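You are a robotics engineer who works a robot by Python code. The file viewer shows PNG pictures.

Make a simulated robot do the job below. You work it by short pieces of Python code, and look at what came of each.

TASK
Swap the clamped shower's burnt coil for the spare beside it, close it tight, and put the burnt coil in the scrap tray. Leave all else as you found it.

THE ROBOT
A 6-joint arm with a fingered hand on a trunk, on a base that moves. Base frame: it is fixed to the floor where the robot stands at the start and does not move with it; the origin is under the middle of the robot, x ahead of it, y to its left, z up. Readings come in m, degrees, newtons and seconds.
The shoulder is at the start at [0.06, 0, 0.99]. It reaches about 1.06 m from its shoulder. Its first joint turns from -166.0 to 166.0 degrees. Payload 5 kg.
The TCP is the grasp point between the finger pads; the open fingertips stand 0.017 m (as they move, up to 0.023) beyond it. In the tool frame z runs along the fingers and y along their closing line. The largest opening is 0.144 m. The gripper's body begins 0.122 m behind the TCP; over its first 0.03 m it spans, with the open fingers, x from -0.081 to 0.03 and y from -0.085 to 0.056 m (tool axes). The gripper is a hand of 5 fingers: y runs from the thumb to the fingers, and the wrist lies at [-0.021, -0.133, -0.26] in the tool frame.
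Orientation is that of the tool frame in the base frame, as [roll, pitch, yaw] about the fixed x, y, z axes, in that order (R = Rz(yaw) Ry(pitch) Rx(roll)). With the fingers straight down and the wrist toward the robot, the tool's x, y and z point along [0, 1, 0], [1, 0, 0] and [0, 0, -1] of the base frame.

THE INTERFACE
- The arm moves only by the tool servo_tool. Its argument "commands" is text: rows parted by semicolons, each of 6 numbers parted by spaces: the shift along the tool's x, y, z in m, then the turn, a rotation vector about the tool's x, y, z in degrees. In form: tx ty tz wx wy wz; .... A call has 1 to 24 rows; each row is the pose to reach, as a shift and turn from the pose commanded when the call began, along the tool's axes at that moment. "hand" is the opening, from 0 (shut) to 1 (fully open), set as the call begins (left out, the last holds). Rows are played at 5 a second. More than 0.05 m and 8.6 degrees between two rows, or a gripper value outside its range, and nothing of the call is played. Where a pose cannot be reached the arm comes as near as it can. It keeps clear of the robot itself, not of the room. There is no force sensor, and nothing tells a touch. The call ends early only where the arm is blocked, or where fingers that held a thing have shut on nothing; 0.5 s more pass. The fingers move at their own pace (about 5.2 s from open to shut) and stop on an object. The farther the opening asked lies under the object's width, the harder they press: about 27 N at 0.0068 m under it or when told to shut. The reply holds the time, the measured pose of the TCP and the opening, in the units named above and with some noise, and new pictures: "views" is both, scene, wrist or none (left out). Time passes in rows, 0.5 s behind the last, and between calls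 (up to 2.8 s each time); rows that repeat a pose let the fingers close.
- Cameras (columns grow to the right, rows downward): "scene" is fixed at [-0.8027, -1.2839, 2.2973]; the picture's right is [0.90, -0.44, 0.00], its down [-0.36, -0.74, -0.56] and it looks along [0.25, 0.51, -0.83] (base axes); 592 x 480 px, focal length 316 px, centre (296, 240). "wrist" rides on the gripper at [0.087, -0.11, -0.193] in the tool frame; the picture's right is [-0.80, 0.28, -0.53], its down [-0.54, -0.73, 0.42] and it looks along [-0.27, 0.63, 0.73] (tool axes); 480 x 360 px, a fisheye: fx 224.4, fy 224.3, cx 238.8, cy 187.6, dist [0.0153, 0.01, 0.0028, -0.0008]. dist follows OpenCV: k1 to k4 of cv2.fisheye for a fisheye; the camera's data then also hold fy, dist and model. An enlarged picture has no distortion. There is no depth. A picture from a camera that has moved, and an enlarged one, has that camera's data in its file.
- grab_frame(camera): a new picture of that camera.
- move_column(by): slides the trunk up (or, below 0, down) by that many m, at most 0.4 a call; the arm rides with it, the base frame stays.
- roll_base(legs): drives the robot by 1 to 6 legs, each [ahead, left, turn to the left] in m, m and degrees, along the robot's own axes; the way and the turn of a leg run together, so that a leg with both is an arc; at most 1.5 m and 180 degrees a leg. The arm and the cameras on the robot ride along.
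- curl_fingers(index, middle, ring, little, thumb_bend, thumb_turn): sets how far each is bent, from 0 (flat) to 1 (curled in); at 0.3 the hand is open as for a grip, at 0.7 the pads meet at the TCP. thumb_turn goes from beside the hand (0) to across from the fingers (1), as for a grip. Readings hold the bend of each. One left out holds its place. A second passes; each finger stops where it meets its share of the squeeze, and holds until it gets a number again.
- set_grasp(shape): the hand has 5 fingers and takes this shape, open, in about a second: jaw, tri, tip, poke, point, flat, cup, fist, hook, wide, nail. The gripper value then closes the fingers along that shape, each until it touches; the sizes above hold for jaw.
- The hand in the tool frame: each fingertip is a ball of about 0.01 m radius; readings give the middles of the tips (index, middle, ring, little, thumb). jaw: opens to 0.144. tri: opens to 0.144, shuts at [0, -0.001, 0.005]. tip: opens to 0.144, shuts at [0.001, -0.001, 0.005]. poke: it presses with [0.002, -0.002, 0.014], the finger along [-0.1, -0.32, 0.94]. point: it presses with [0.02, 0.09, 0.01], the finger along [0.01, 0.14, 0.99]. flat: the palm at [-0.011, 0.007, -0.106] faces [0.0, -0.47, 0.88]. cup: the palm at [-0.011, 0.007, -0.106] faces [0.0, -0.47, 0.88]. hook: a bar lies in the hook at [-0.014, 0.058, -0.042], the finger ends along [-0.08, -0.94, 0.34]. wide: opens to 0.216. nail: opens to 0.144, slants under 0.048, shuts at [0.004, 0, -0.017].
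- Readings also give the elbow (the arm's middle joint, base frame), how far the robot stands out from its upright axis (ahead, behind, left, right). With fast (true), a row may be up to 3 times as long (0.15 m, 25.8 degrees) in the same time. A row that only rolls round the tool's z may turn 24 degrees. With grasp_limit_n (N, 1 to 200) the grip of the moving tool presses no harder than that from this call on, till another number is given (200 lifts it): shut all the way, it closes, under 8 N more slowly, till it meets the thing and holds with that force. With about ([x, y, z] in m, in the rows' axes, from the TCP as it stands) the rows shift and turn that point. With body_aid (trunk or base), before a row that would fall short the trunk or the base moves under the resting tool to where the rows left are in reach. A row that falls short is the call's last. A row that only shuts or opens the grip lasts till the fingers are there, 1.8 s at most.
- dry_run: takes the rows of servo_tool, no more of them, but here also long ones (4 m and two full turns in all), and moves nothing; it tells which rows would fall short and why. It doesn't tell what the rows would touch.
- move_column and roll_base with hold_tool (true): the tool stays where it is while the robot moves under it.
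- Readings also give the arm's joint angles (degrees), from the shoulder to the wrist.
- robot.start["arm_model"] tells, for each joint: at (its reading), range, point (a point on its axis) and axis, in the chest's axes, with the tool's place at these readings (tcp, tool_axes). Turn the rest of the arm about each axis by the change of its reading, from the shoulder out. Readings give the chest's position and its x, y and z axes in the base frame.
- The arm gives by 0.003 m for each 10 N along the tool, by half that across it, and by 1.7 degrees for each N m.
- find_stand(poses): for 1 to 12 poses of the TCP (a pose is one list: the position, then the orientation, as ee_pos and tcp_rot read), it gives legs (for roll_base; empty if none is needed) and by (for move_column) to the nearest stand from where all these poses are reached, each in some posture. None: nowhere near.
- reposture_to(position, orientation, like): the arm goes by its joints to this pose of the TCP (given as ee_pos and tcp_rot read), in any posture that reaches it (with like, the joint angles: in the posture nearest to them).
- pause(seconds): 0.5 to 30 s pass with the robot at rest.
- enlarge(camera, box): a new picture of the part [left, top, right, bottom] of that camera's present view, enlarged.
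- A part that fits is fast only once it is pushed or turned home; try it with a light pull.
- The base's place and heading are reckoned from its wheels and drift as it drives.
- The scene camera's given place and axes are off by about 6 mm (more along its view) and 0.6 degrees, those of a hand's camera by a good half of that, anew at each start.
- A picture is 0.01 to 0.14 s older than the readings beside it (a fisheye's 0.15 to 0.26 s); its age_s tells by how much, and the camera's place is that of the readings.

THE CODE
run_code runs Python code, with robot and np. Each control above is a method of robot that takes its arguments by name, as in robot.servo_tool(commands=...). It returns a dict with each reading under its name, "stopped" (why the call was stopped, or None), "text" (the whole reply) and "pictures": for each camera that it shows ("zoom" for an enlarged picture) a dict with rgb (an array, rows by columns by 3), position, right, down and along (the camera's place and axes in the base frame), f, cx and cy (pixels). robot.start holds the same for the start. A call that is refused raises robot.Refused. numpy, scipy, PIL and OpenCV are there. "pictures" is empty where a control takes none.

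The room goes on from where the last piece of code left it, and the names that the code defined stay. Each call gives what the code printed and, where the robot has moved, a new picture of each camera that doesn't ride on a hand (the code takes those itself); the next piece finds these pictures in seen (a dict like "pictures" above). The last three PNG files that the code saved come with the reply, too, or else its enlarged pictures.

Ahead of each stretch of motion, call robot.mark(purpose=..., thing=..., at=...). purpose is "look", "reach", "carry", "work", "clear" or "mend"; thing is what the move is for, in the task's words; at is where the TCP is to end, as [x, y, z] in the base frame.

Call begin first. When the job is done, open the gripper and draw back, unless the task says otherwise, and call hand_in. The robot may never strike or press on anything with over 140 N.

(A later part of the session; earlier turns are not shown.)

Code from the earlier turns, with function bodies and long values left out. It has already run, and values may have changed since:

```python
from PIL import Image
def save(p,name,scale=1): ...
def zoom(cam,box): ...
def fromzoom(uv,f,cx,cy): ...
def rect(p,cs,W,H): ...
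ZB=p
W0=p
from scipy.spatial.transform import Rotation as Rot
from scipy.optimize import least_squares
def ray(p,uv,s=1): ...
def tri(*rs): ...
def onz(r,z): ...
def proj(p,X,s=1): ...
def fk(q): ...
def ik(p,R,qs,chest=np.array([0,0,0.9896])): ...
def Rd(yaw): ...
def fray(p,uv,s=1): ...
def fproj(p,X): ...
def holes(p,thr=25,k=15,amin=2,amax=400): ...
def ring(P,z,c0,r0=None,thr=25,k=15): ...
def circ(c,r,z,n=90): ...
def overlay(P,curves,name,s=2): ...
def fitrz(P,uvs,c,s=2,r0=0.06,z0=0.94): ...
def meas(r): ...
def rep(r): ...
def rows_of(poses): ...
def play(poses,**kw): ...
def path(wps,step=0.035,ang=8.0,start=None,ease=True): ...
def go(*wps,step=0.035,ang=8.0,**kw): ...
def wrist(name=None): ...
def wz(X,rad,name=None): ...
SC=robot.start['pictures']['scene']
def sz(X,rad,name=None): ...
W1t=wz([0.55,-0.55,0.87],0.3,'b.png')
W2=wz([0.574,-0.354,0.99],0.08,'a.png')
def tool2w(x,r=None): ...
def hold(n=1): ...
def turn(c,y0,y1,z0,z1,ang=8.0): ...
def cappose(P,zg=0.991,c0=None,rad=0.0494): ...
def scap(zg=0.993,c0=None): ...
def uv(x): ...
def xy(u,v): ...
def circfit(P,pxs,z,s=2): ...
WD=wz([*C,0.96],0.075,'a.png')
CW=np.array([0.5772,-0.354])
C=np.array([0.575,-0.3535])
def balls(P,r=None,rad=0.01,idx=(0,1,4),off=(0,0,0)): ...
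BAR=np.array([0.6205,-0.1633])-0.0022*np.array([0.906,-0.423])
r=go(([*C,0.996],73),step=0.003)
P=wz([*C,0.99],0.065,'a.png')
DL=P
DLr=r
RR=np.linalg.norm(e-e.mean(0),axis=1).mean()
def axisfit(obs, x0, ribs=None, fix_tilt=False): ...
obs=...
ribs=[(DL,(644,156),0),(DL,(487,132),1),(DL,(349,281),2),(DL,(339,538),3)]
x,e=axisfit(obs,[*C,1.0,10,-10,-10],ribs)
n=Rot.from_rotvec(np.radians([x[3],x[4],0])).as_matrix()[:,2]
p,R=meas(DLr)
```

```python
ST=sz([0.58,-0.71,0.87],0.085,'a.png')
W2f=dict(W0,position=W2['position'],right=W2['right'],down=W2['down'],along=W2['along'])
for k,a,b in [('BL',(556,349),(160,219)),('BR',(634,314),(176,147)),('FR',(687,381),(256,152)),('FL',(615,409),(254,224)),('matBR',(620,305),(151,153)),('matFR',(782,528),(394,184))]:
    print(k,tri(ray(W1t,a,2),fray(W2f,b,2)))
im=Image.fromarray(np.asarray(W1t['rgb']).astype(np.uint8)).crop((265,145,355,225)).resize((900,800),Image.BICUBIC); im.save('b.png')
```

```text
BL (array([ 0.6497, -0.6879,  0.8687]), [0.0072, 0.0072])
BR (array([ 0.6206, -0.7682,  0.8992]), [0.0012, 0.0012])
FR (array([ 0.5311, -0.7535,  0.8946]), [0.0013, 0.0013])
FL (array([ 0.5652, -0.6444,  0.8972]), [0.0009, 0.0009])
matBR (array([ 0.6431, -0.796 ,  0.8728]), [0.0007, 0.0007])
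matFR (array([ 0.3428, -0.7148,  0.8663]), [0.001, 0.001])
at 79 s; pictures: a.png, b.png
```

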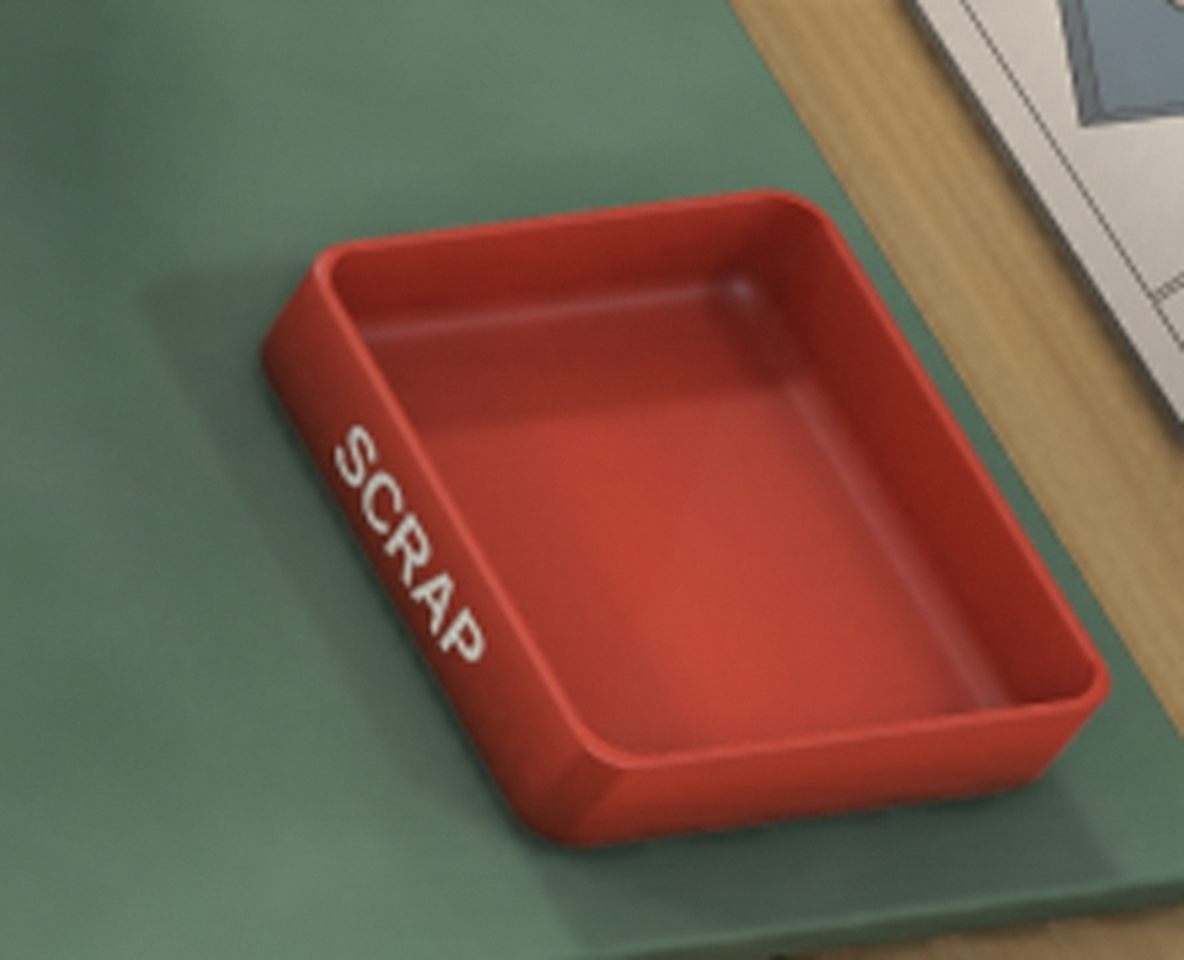

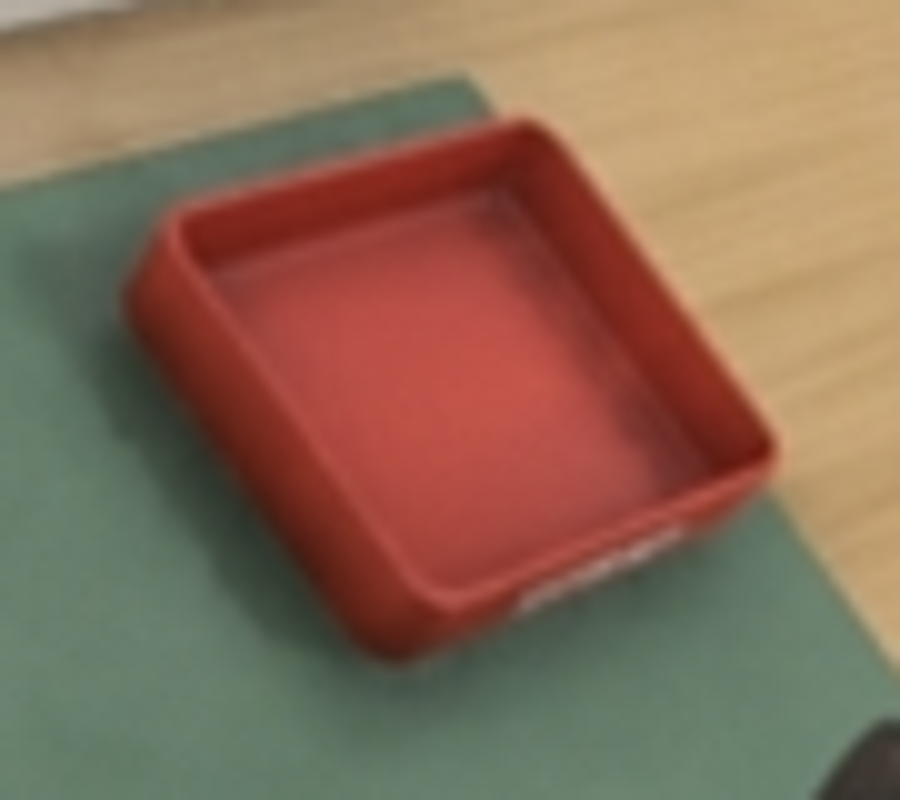

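```python
prs=[(np.array([0.575,-0.3535,0.991]),np.array([0.5767,-0.3408,0.991]),0.001),(np.array([0.6187,-0.163,0.897]),np.array([0.614,-0.1558,0.905]),0.0015),(np.array([0.4677,-0.4895,0.9023]),onz(ray(ZB,(341,213)),0.9),0.002)]
def f(x):
    Rm=Rot.from_rotvec(x[3:]).as_matrix(); o=SC['position']+x[:3]; out=list(x[:3]/0.006)+list(x[3:]/np.radians(0.5))
    for X,Y,s in prs:
        d=Rm@(Y-SC['position']); d/=np.linalg.norm(d); out+=list(np.cross(X-o,d)/s)
    return out
o=least_squares(f,np.zeros(6)); SX=o.x; print(SX,o.fun)
def fixs(P):
    Rm=Rot.from_rotvec(SX[3:]).as_matrix()
    return dict(P,position=P['position']+SX[:3],right=Rm@P['right'],down=Rm@P['down'],along=Rm@P['along'])
STf=fixs(ST)
ZM=0.854
for n_,px in [('front bottom',(300,435)),('front bottom',(480,745)),('right bottom',(700,836)),('right bottom',(950,800))]: print(n_,uv(onz(ray(STf,px,2),ZM)))
for z in [0.88,0.884]:
  for n_,px in [('front',(352,335)),('front',(560,700)),('right',(700,756)),('right',(1000,711)),('left',(420,238)),('left',(700,202)),('back',(880,300)),('back',(1060,600))]: print(z,n_,uv(onz(ray(STf,px,2),z)))
for px in [(230,310),(380,535),(520,570),(700,495),(600,205),(720,370),(300,172),(450,136)]:
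    print(uv(onz(ray(W1t,(265+px[0]/10-0.5,145+px[1]/10-0.5)),0.882)))
```

```text
[ 0.0024  0.0004 -0.0004 -0.0035  0.0011 -0.0029] [ 0.3968  0.061  -0.0605 -0.3987  0.13   -0.3286  0.5267  0.1117  0.6342  0.1403 -0.6006 -0.3384 -1.2523  0.6499 -0.7686]
front bottom [ 0.0735 -0.3184]
front bottom [ 0.0737 -0.3892]
right bottom [ 0.1028 -0.4142]
right bottom [ 0.1502 -0.414 ]
0.88 front [ 0.0726 -0.3159]
0.88 front [ 0.0717 -0.3985]
0.88 right [ 0.0902 -0.4138]
0.88 right [ 0.1465 -0.4131]
0.88 left [ 0.0949 -0.2969]
0.88 left [ 0.1487 -0.2972]
0.88 back [ 0.17   -0.3237]
0.88 back [ 0.1688 -0.3921]
0.884 front [ 0.0695 -0.3186]
0.884 front [ 0.0685 -0.401 ]
0.884 right [ 0.0869 -0.4163]
0.884 right [ 0.1431 -0.4156]
0.884 left [ 0.0916 -0.2996]
0.884 left [ 0.1454 -0.3   ]
0.884 back [ 0.1666 -0.3264]
0.884 back [ 0.1653 -0.3946]
[ 0.1491 -0.2963]
[ 0.0946 -0.2938]
[ 0.0769 -0.3197]
[ 0.0766 -0.3776]
[ 0.1475 -0.4077]
[ 0.1013 -0.4078]
[ 0.174  -0.3355]
[ 0.1732 -0.3803]
at 79 s; pictures: none, as the robot has not moved
```

```python
DISCP=xy(0.089,-0.311)
RD=Rd(20)@Rot.from_euler('y',-7,degrees=True).as_matrix()
nt=np.array([-0.2336,-0.1223,-0.9646]); ct_=np.array([-0.0023,0.0001,-0.0111])
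print(RD@nt)
pt=np.array([*DISCP,0.912])-RD@ct_; print(pt)
robot.mark(purpose='carry',thing='blue disc',at=[pt[0],pt[1],0.877])
r=go(([*C,1.015],73,0.012),([*xy(0.02,-0.07),1.02],62),([*xy(0.075,-0.26),0.97],RD),(pt+[0,0,0.03],RD,0.025),(pt,RD,0.015))
print(r['fingertips'],r['bend'])
P=wz([*DISCP,0.90],0.075,'a.png'); S=sz([*DISCP,0.90],0.09,'b.png'); DL2=P
```

```text
[-0.1492  0.0758  0.9859]
[ 0.5717 -0.6765  0.9007]
t 82.3 pos [ 0.5718 -0.6757  0.8991] rot [-179.7, 6.9, 20.1] w 0.0681 | err mm [ 0.1  0.8 -1.6] deg [0.31 0.01 0.06] stopped None
[[0.0117, 0.0413, 0.005], [-0.0121, 0.0421, 0.0049], [-0.0348, -0.0098, -0.0799], [-0.0517, -0.0118, -0.0888], [-0.0001, -0.0485, 0.0044]] [0.52, 0.52, 0.96, 0.97, 0.5, 1.0]
at 82 s; pictures: scene, a.png, b.png
```

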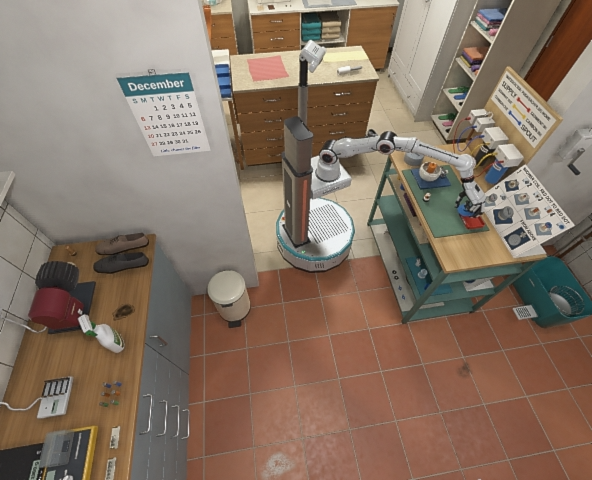

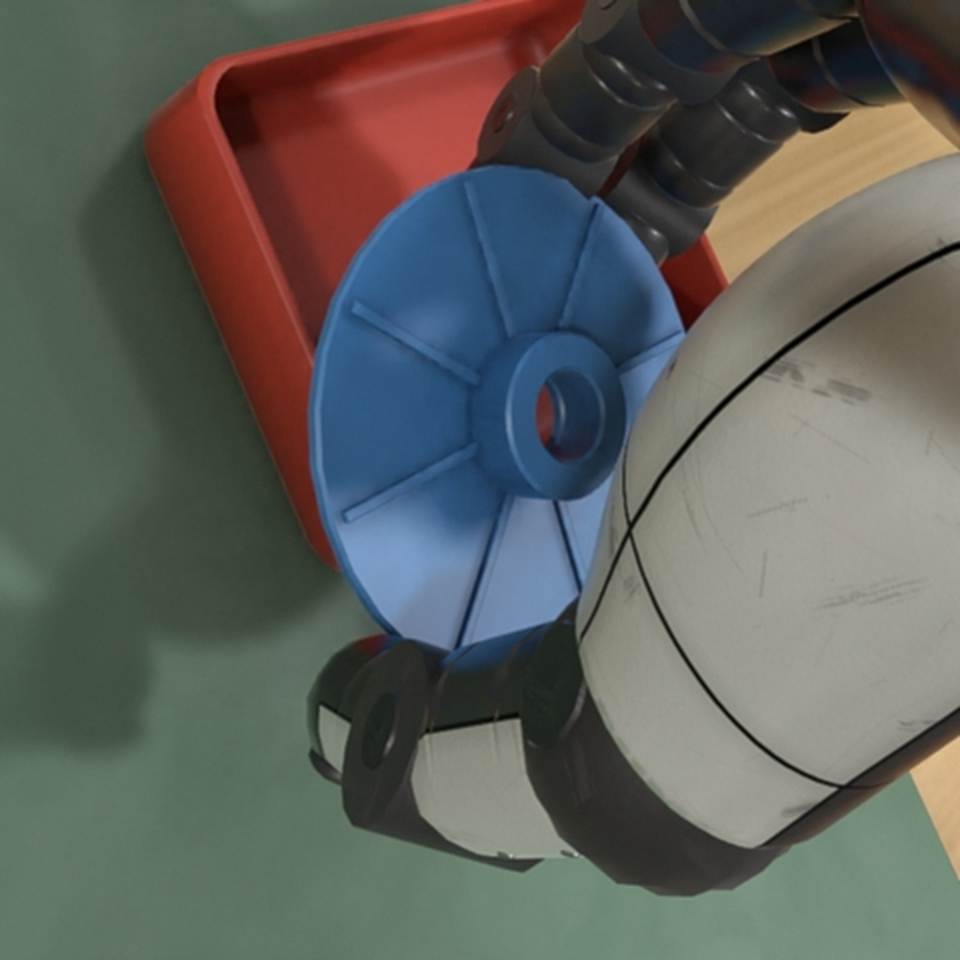

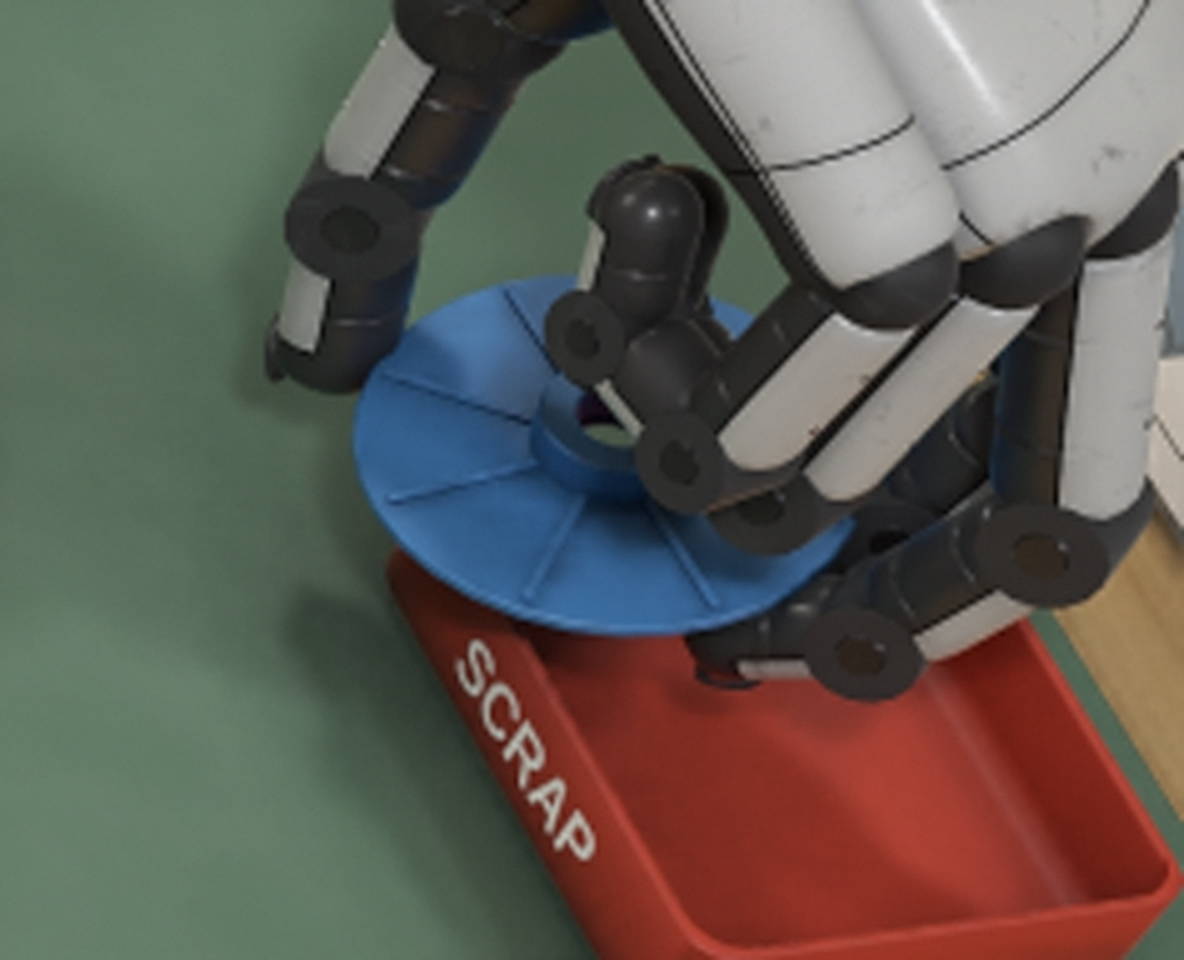

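```python
obs=[(DL2,[(322,400),(345,285),(400,208),(490,167),(580,190),(655,270),(328,500),(365,600)],0.0439,0),
     (DL2,[(508,410),(525,355),(565,332),(608,358),(626,418),(572,498),(528,475)],0.0139,0.009)]
ribs=[(DL2,(597,203),0),(DL2,(469,184),1),(DL2,(356,307),2),(DL2,(346,516),3),(DL2,(683,336),-1)]
x,e=axisfit(obs,[*DISCP,0.91,0,-10,-63],ribs); print(x,e,uv(x))
for px in [(240,195),(300,330),(300,42),(450,10)]: print(uv(onz(ray(DL2,px,2),0.879)))
for px in [(190,265),(290,500)]: print('bottom',uv(onz(ray(DL2,px,2),0.855)))
```

```text
[  0.5704  -0.682    0.9076  -4.8111  -9.7624 -62.0548] 0.31 [ 0.09  -0.316]
[ 0.1472 -0.2987]
[ 0.1203 -0.2991]
[ 0.1729 -0.3261]
[ 0.1728 -0.3689]
bottom [ 0.1411 -0.2983]
bottom [ 0.0923 -0.2983]
at 82 s; pictures: none, as the robot has not moved
```

```python
pt=np.array([pt[0]+0.001,pt[1]+0.001,0.8765])
r=go((pt,RD),step=0.005)
P=wz([*DISCP,0.88],0.075); save(P,'c.png')
robot.mark(purpose='clear',thing='blue disc',at=[pt[0],pt[1],0.93])
r=play(hold(1),hand=0.74)
print(r['fingertips'],r['bend'])
P=wz([*DISCP,0.88],0.075,'a.png'); S=sz([*DISCP,0.89],0.09,'b.png'); DL3=P
```

```text
t 83.8 pos [ 0.5733 -0.6766  0.8756] rot [-179.7, 6.9, 20.1] w 0.0679 | err mm [ 0.6 -1.1 -0.9] deg [0.31 0.01 0.06] stopped None
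t 85.6 pos [ 0.5729 -0.6764  0.8759] rot [-179.7, 6.9, 20.1] w 0.1059 | err mm [ 0.2 -0.9 -0.6] deg [0.31 0.01 0.06] stopped None
[[0.0122, 0.0631, 0.0041], [-0.0123, 0.063, 0.0058], [-0.0349, -0.0095, -0.0789], [-0.0511, -0.0121, -0.0877], [0.0004, -0.0642, 0.0039]] [0.4, 0.4, 0.95, 0.96, 0.4, 0.99]
at 86 s; pictures: scene, c.png, a.png, b.png
```

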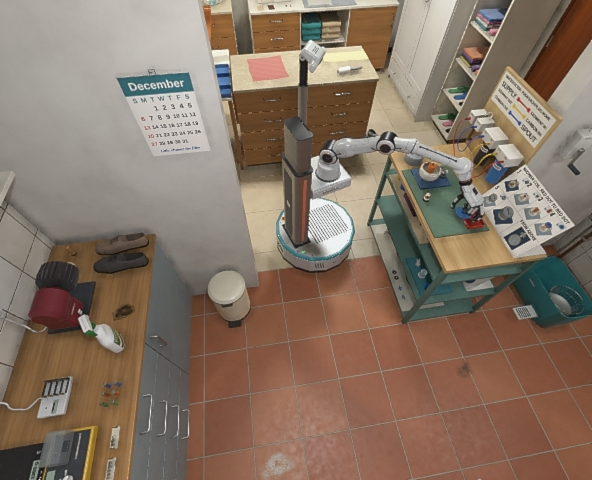

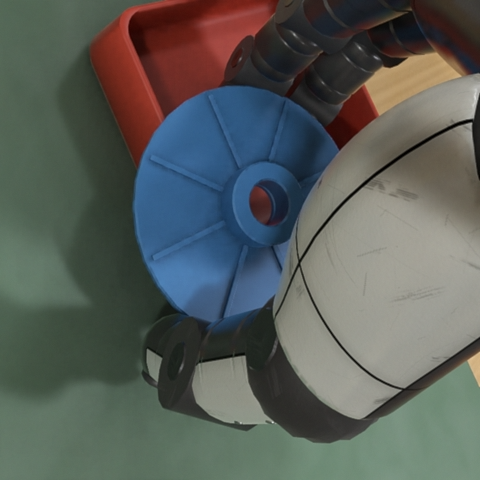

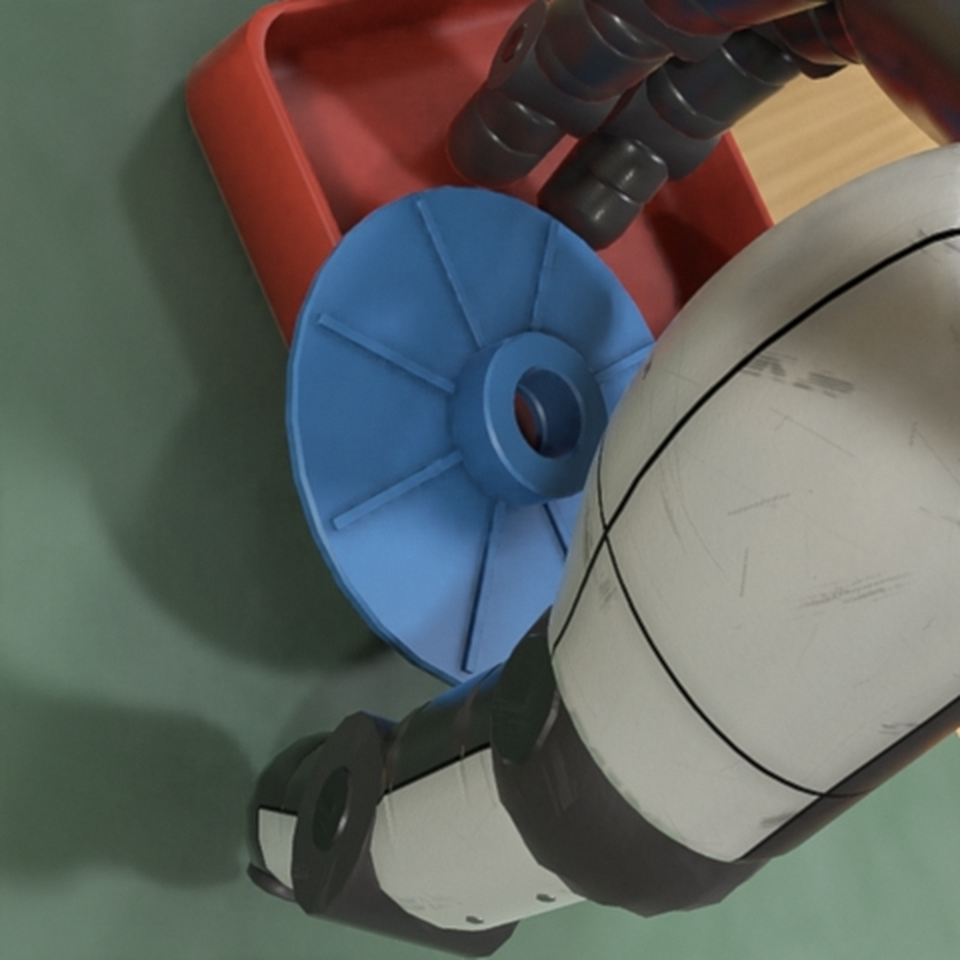

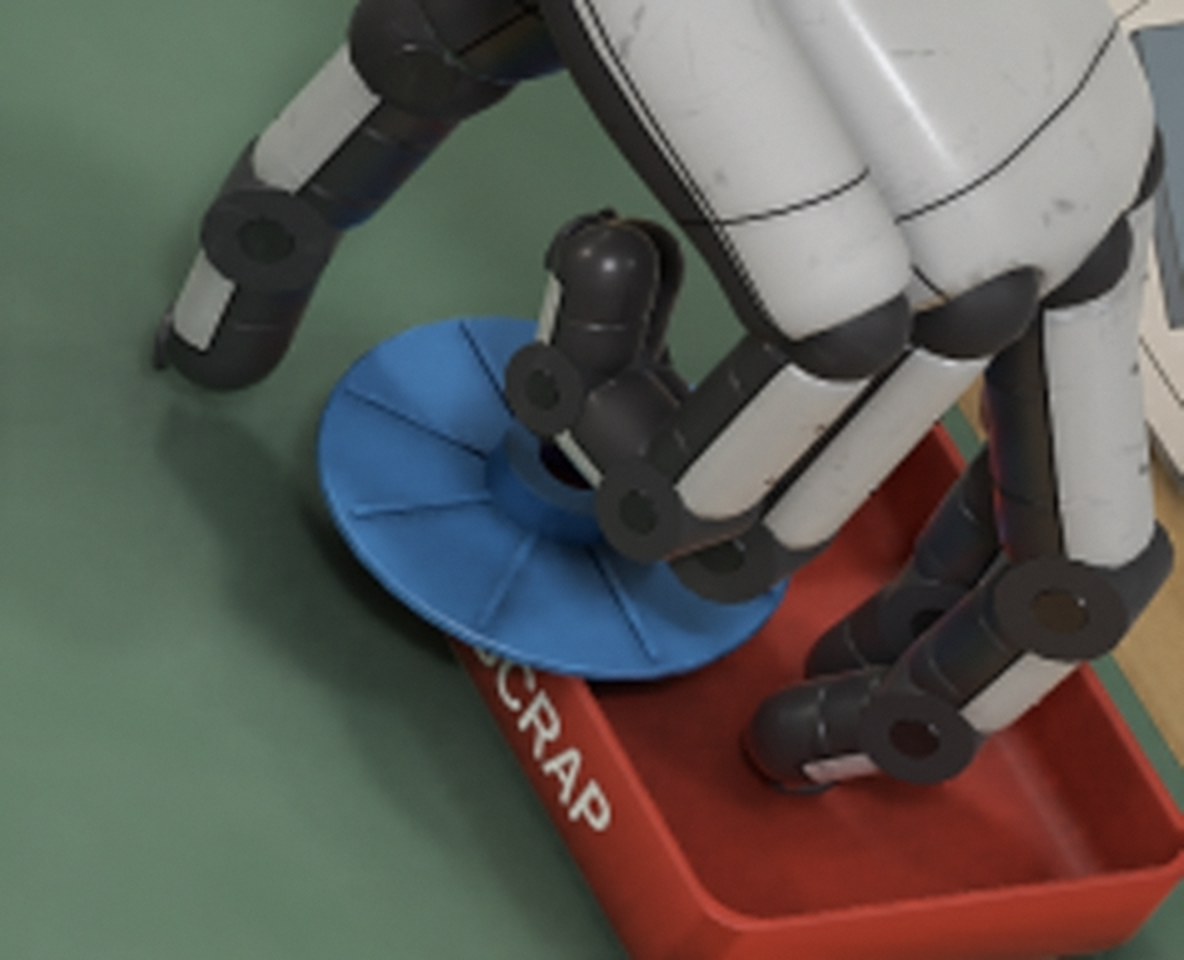

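```python
obs=[(DL3,[(298,400),(315,295),(375,212),(450,186),(540,208),(620,288),(312,510),(370,620)],0.0439,0),
     (DL3,[(484,400),(500,348),(535,331),(585,358),(608,418),(555,497),(505,468)],0.0139,0.009)]
ribs=[(DL3,(553,222),0),(DL3,(420,201),1),(DL3,(321,318),2),(DL3,(335,524),3),(DL3,(473,671),4)]
x,e=axisfit(obs,[*DISCP,0.885,0,0,-63],ribs); print(x,e,uv(x)); DISCREST=x
robot.mark(purpose='reach',thing='orange sleeve',at=[*C,0.961])
r=go((pt+[0,0,0.045],RD,0.015))
P=wz([*DISCP,0.88],0.075); DL4=P; save(P,'c.png',2)
r=go(([*xy(0.075,-0.26),0.97],28),([*xy(0.02,-0.08),1.02],62),([*C,1.015],73),hand=0.46)
WS=wz([*C,0.945],0.07,'a.png'); SS=sz([*C,0.96],0.08,'b.png')
```

```text
[  0.5706  -0.679    0.8856   1.3109  -0.4092 -62.5916] 0.361 [ 0.0893 -0.313 ]
t 86.5 pos [ 0.5735 -0.6775  0.9199] rot [-179.8, 6.9, 20.1] w 0.1059 | err mm [ 0.8 -2.  -1.6] deg [ 0.22 -0.03  0.08] stopped None
t 90.1 pos [ 0.5739 -0.3526  1.0147] rot [180.0, -0.2, 73.2] w 0.067 | err mm [-1.1  0.9 -0.3] deg [ 0.19 -0.06  0.2 ] stopped None
at 90 s; pictures: scene, c.png, a.png, b.png
```

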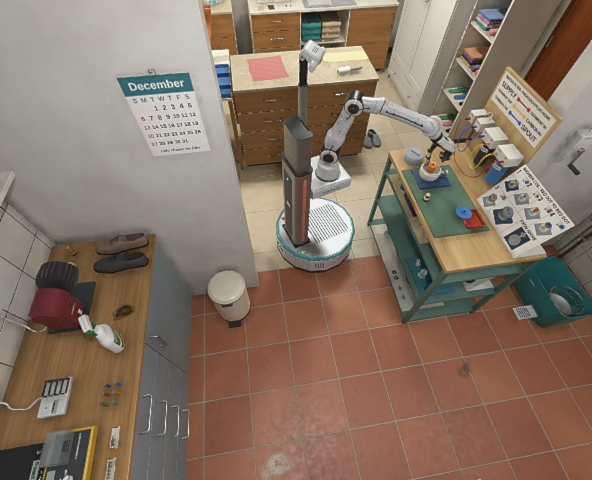

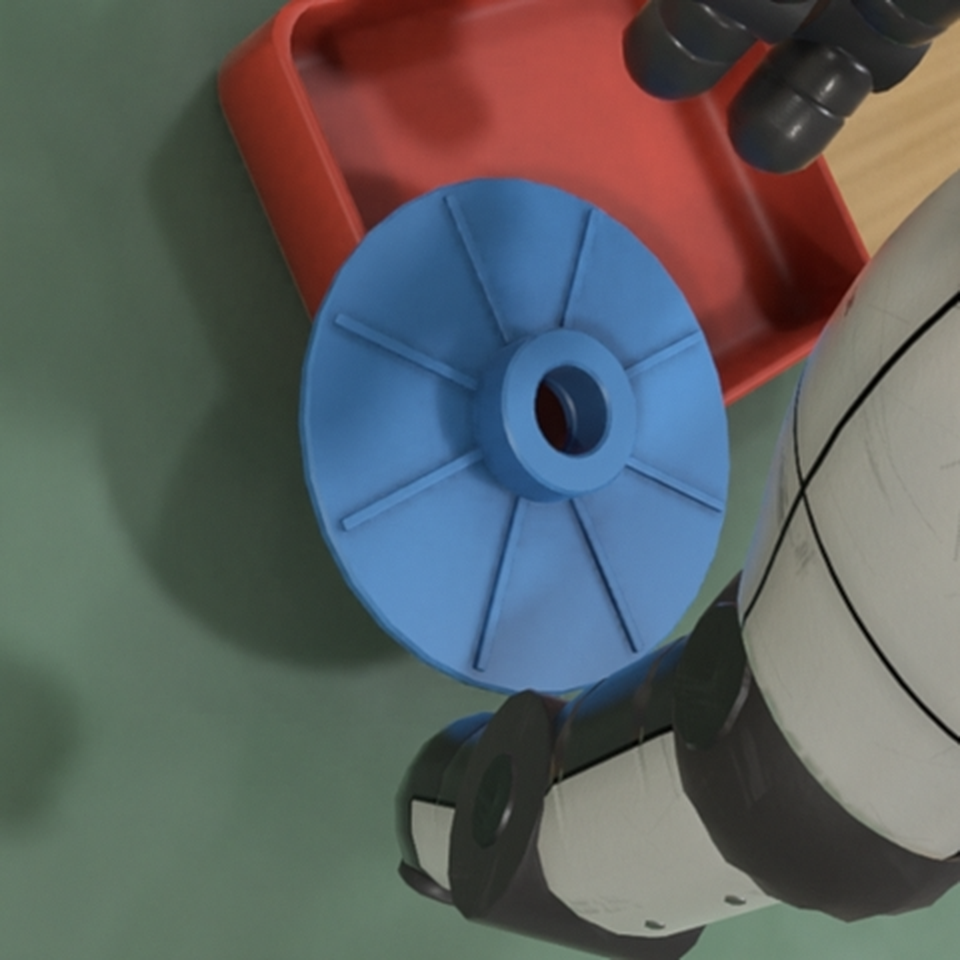

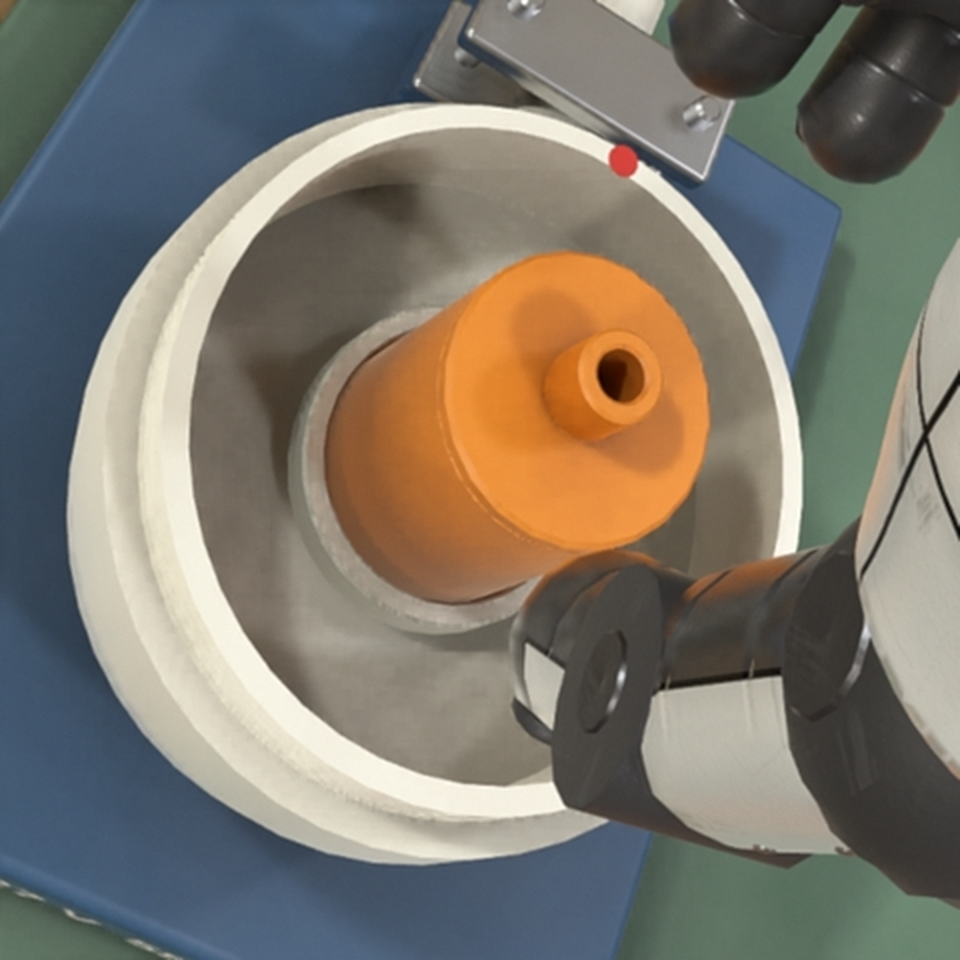

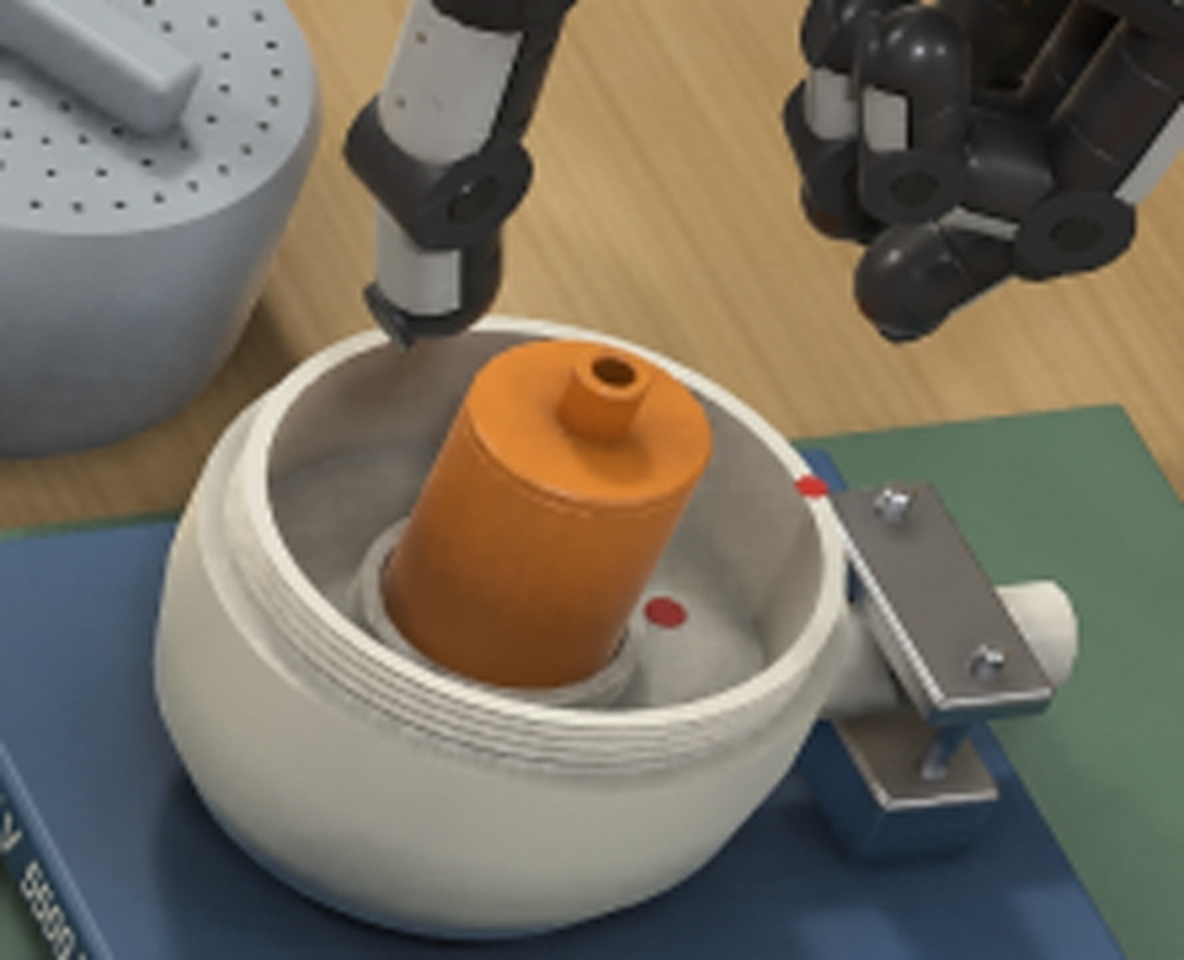

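```python
rimpx=[(190,450),(205,320),(260,228),(340,162),(460,128),(560,143),(680,220),(755,340),(782,470),(775,545),(540,783),(450,782),(340,740),(250,640)]
print('rim',fitrz(WS,rimpx,CW,r0=0.055,z0=0.955)); print(circfit(WS,rimpx,0.944))
print('shoulder',fitrz(WS,[(445,380),(475,295),(565,252),(660,295),(708,400),(680,505),(590,549),(490,505)],CW,r0=0.02,z0=0.97))
print('ring in',fitrz(WS,[(326,450),(345,380),(400,337),(345,530),(400,589),(460,603)],CW,r0=0.02,z0=0.92))
print('ring out',fitrz(WS,[(302,460),(325,380),(400,317),(325,545),(390,607),(460,623)],CW,r0=0.02,z0=0.92))
print('ring base',fitrz(WS,[(288,470),(300,405),(310,550),(375,615),(450,635)],CW,r0=0.02,z0=0.92))
r=go(([*C,0.962],73),step=0.014)
P0=wz([*C,0.945],0.06)
r=play(hold(1),hand=0.2,grasp_limit_n=10)
print(r['fingertips'],r['bend'])
P=wz([*C,0.945],0.06,'a.png'); S=sz([*C,0.96],0.08,'b.png'); SG=P; SGr=r
```

```text
rim (array([0.0526, 0.9404]), array([-0.0006,  0.0001, -0.0004, -0.0006, -0.0005, -0.0003,  0.    , -0.0002,  0.0004,  0.0005,  0.0005,  0.0006,  0.0008, -0.0003]))
(array([ 0.5757, -0.3528]), 0.05192, 0.00024)
shoulder (array([0.0226, 0.9656]), array([-0.0004, -0.0006, -0.0006, -0.0003,  0.0002,  0.0008,  0.0006,  0.0004]))
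ring in (array([0.0232, 0.9177]), array([-0.0004,  0.0001, -0.0005, -0.0003,  0.0004,  0.0007]))
ring out (array([0.0263, 0.916 ]), array([-0.    , -0.0004, -0.0002, -0.    ,  0.0001,  0.0005]))
ring base (array([0.0284, 0.9152]), array([ 0.0001, -0.0004,  0.0001, -0.    ,  0.0002]))
t 91.4 pos [ 0.5741 -0.3528  0.9614] rot [-179.9, -0.2, 73.2] w 0.067 | err mm [-0.9  0.7 -0.6] deg [0.22 0.04 0.2 ] stopped None
t 92.9 pos [ 0.5754 -0.3525  0.9615] rot [180.0, -0.2, 73.2] w 0.0377 | err mm [ 0.4  1.  -0.5] deg [ 0.19 -0.06  0.2 ] stopped None
[[0.012, 0.0272, 0.0055], [-0.0127, 0.0271, 0.0064], [-0.0349, -0.0097, -0.0857], [-0.0519, -0.0115, -0.0938], [-0.0001, -0.0319, 0.0037]] [0.6, 0.6, 0.98, 1.0, 0.59, 1.0]
at 93 s; pictures: scene, a.png, b.png
```

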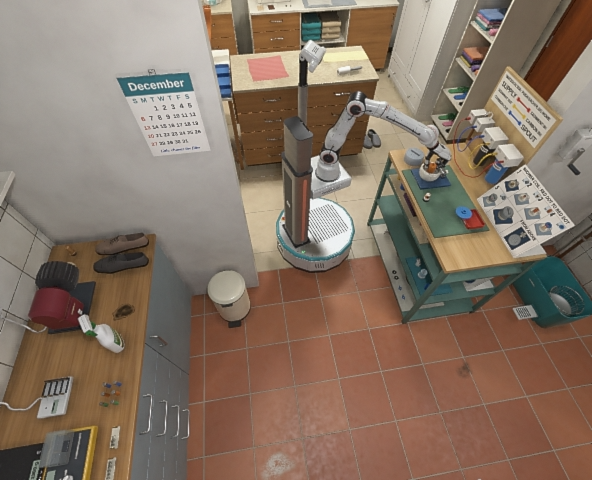

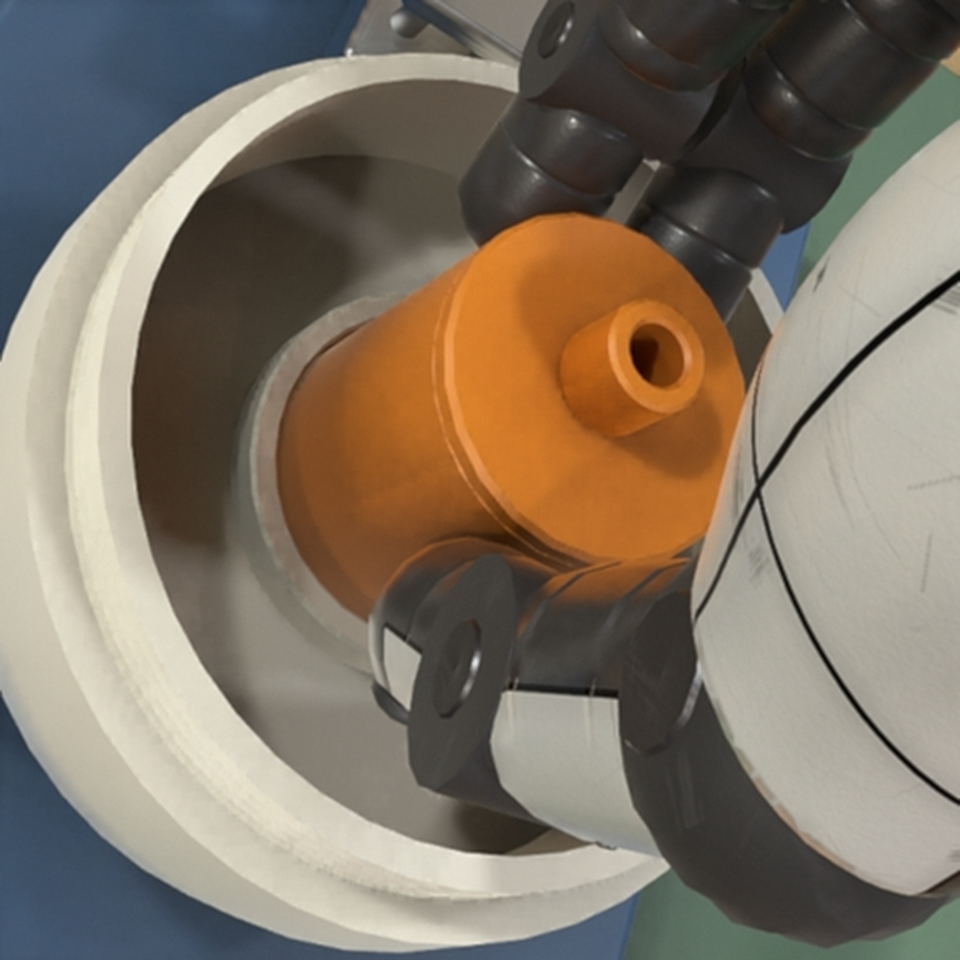

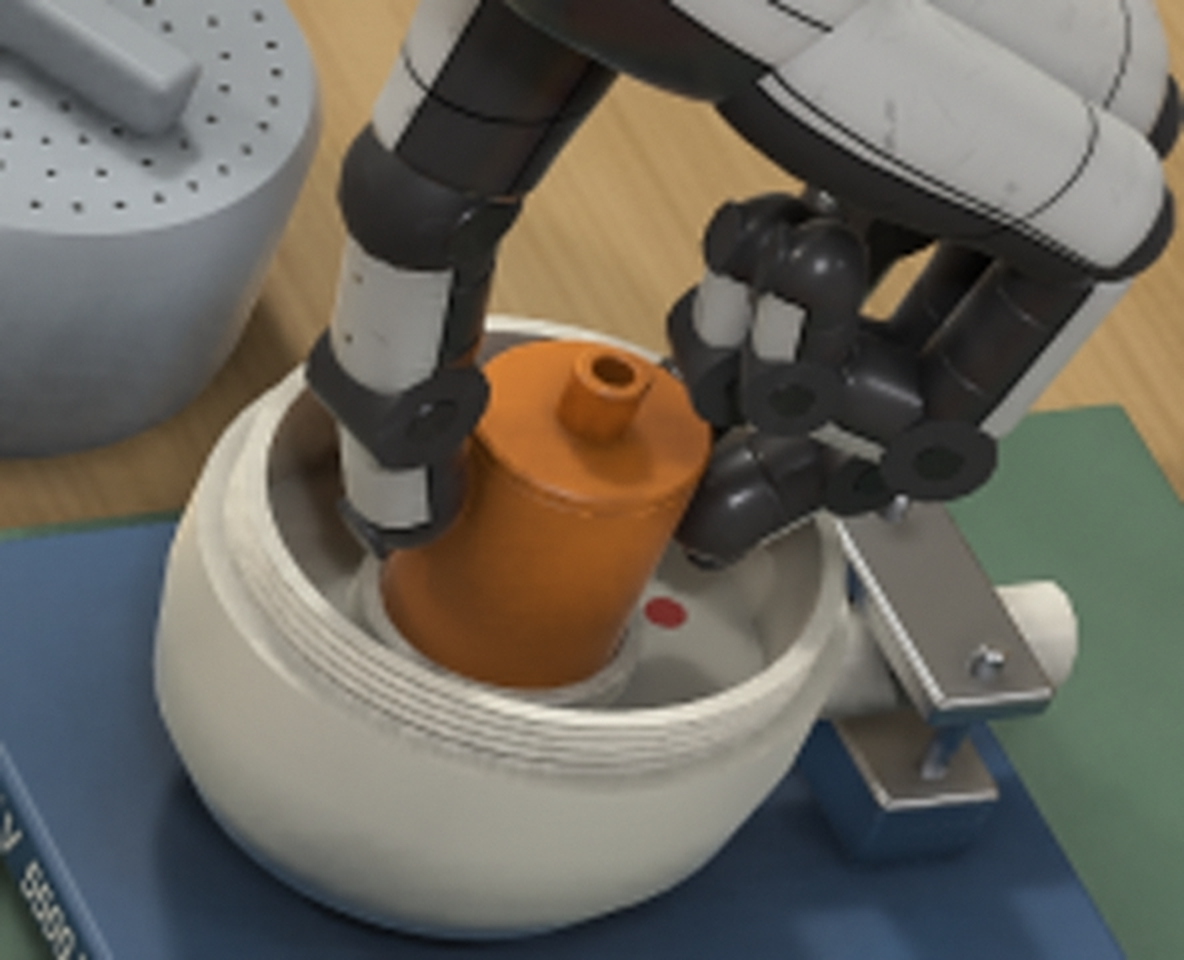

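```python
SLVP=xy(0.08,-0.165)
robot.mark(purpose='carry',thing='orange sleeve',at=[*SLVP,0.906])
r=go(([*C,0.974],73,0.003))
print(r['fingertips'])
P=wz([*C,0.95],0.06,'a.png'); S=sz([*C,0.96],0.08,'b.png'); SG1=P
```

```text
t 94.0 pos [ 0.5761 -0.3533  0.9736] rot [-180.0, -0.2, 73.0] w 0.0369 | err mm [ 1.1  0.2 -0.4] deg [ 0.19 -0.06 -0.  ] stopped None
[[0.012, 0.0272, 0.0055], [-0.0127, 0.0271, 0.0064], [-0.0363, -0.0057, -0.0923], [-0.0525, -0.007, -0.1007], [-0.0001, -0.0315, 0.0044]]
at 94 s; pictures: scene, a.png, b.png
```

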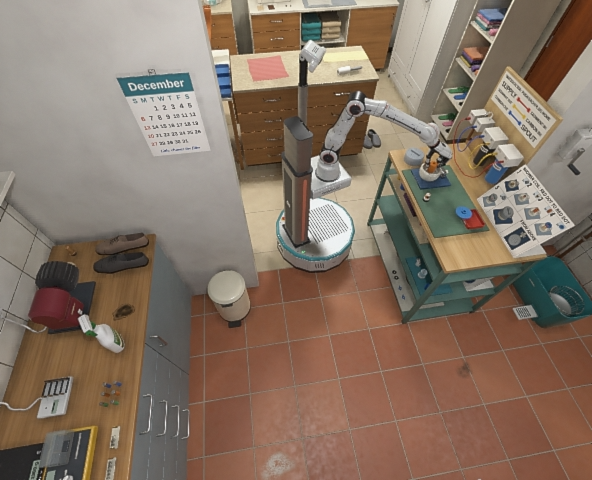

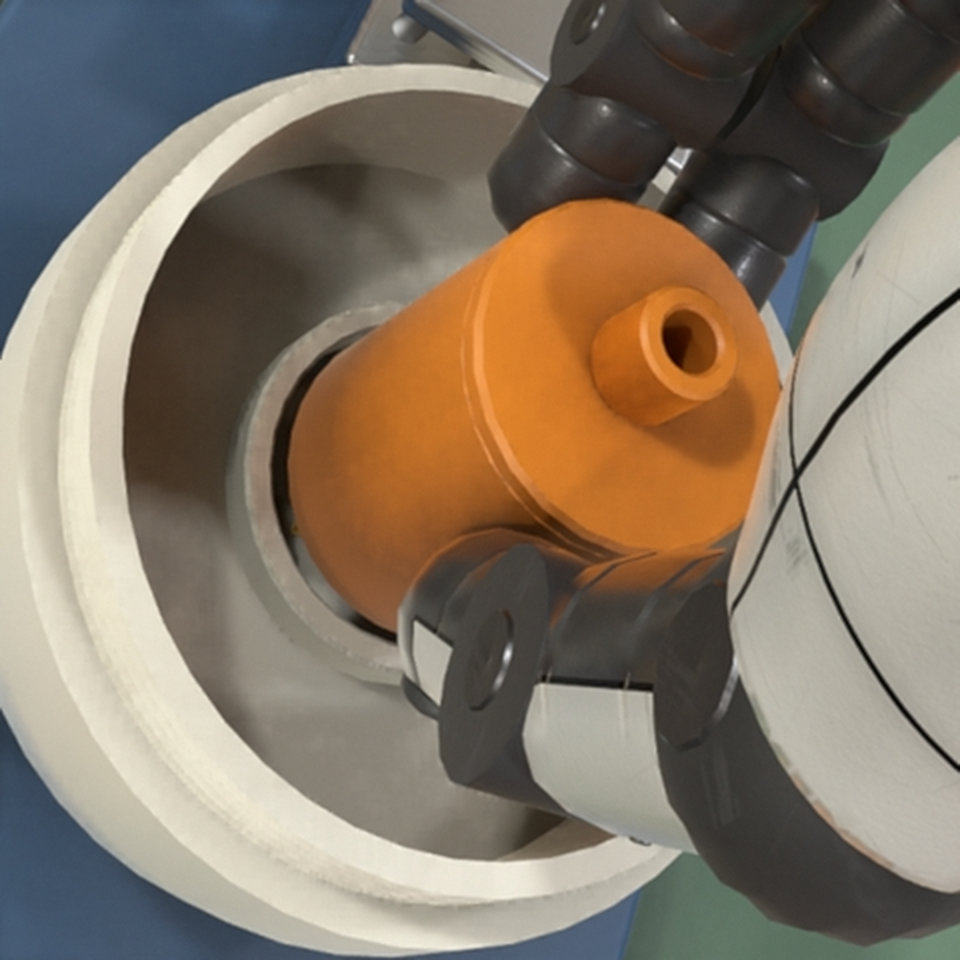

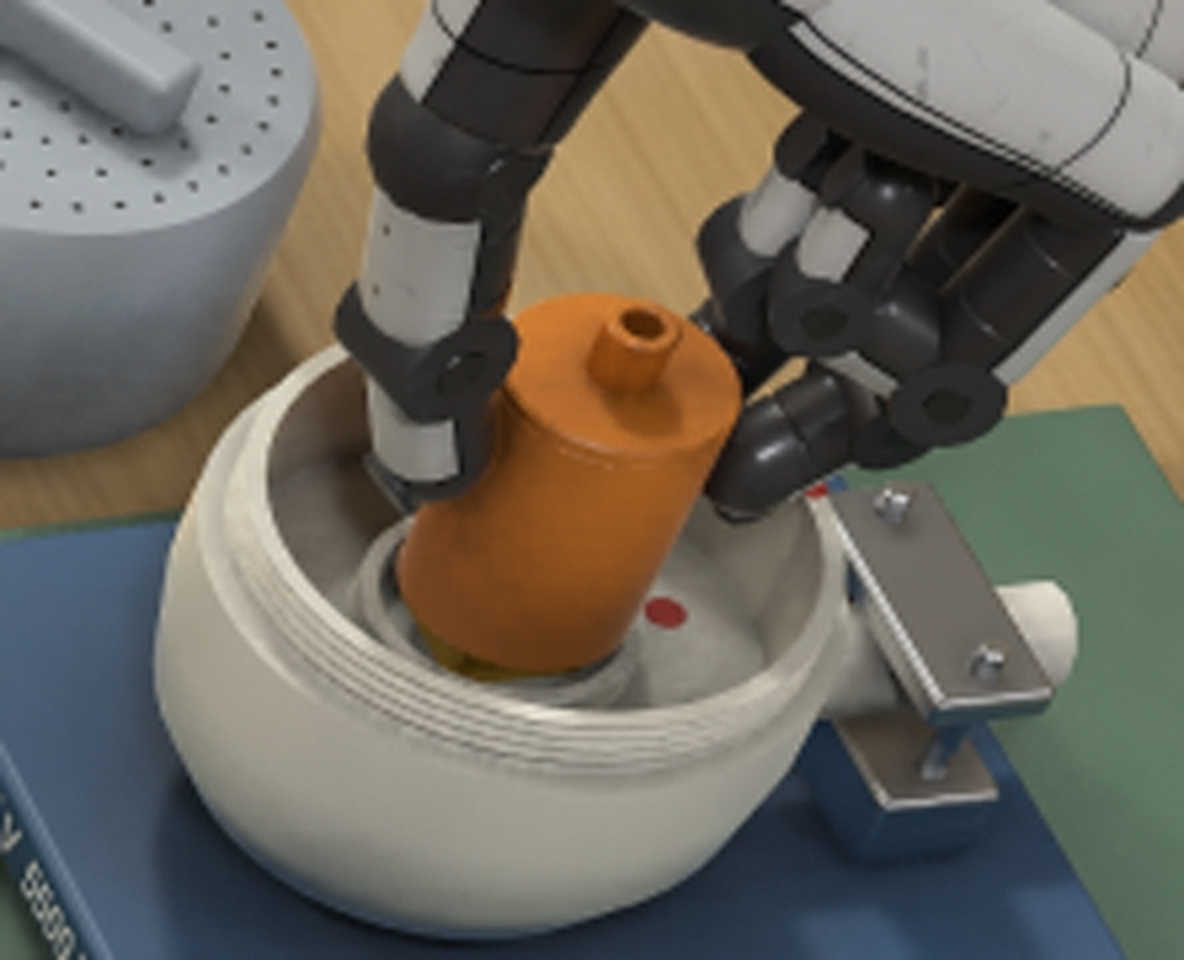

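```python
a=circfit(SG1,[(123,430),(140,290),(205,180),(300,110),(420,90),(500,100),(150,600),(240,745),(370,835),(490,861),(570,853)],0.9425); print(a)
print('bottom',fitrz(SG1,[(288,460),(300,400),(335,355),(300,530),(340,592),(390,627)],a[0],r0=0.02,z0=0.92))
print('ring in',fitrz(SG1,[(271,470),(290,385),(340,338),(290,555),(335,612),(390,643)],a[0],r0=0.02,z0=0.92))
r=go(([*C,1.03],73,0.014),([*xy(0.015,-0.035),1.038],73),([*xy(0.07,-0.145),1.02],73),([*SLVP,0.98],73),([*SLVP,0.935],73,0.025),([*SLVP,0.912],73,0.012))
P=wz([*SLVP,0.89],0.06,'a.png'); S=sz([*xy(0.03,-0.08),0.90],0.12,'b.png'); SG2=P
```

```text
(array([ 0.5779, -0.3565]), 0.05312, 0.00037)
bottom (array([0.0223, 0.9233]), array([-0.0002,  0.    , -0.0002, -0.0001,  0.    ,  0.0005]))
ring in (array([0.0238, 0.9209]), array([-0.0003,  0.0002, -0.0002, -0.    ,  0.    ,  0.0002]))
t 97.8 pos [ 0.6064 -0.5343  0.9099] rot [-179.9, -0.2, 73.1] w 0.0369 | err mm [ 2.2  0.2 -2.1] deg [0.22 0.04 0.1 ] stopped None
at 98 s; pictures: scene, a.png, b.png
```

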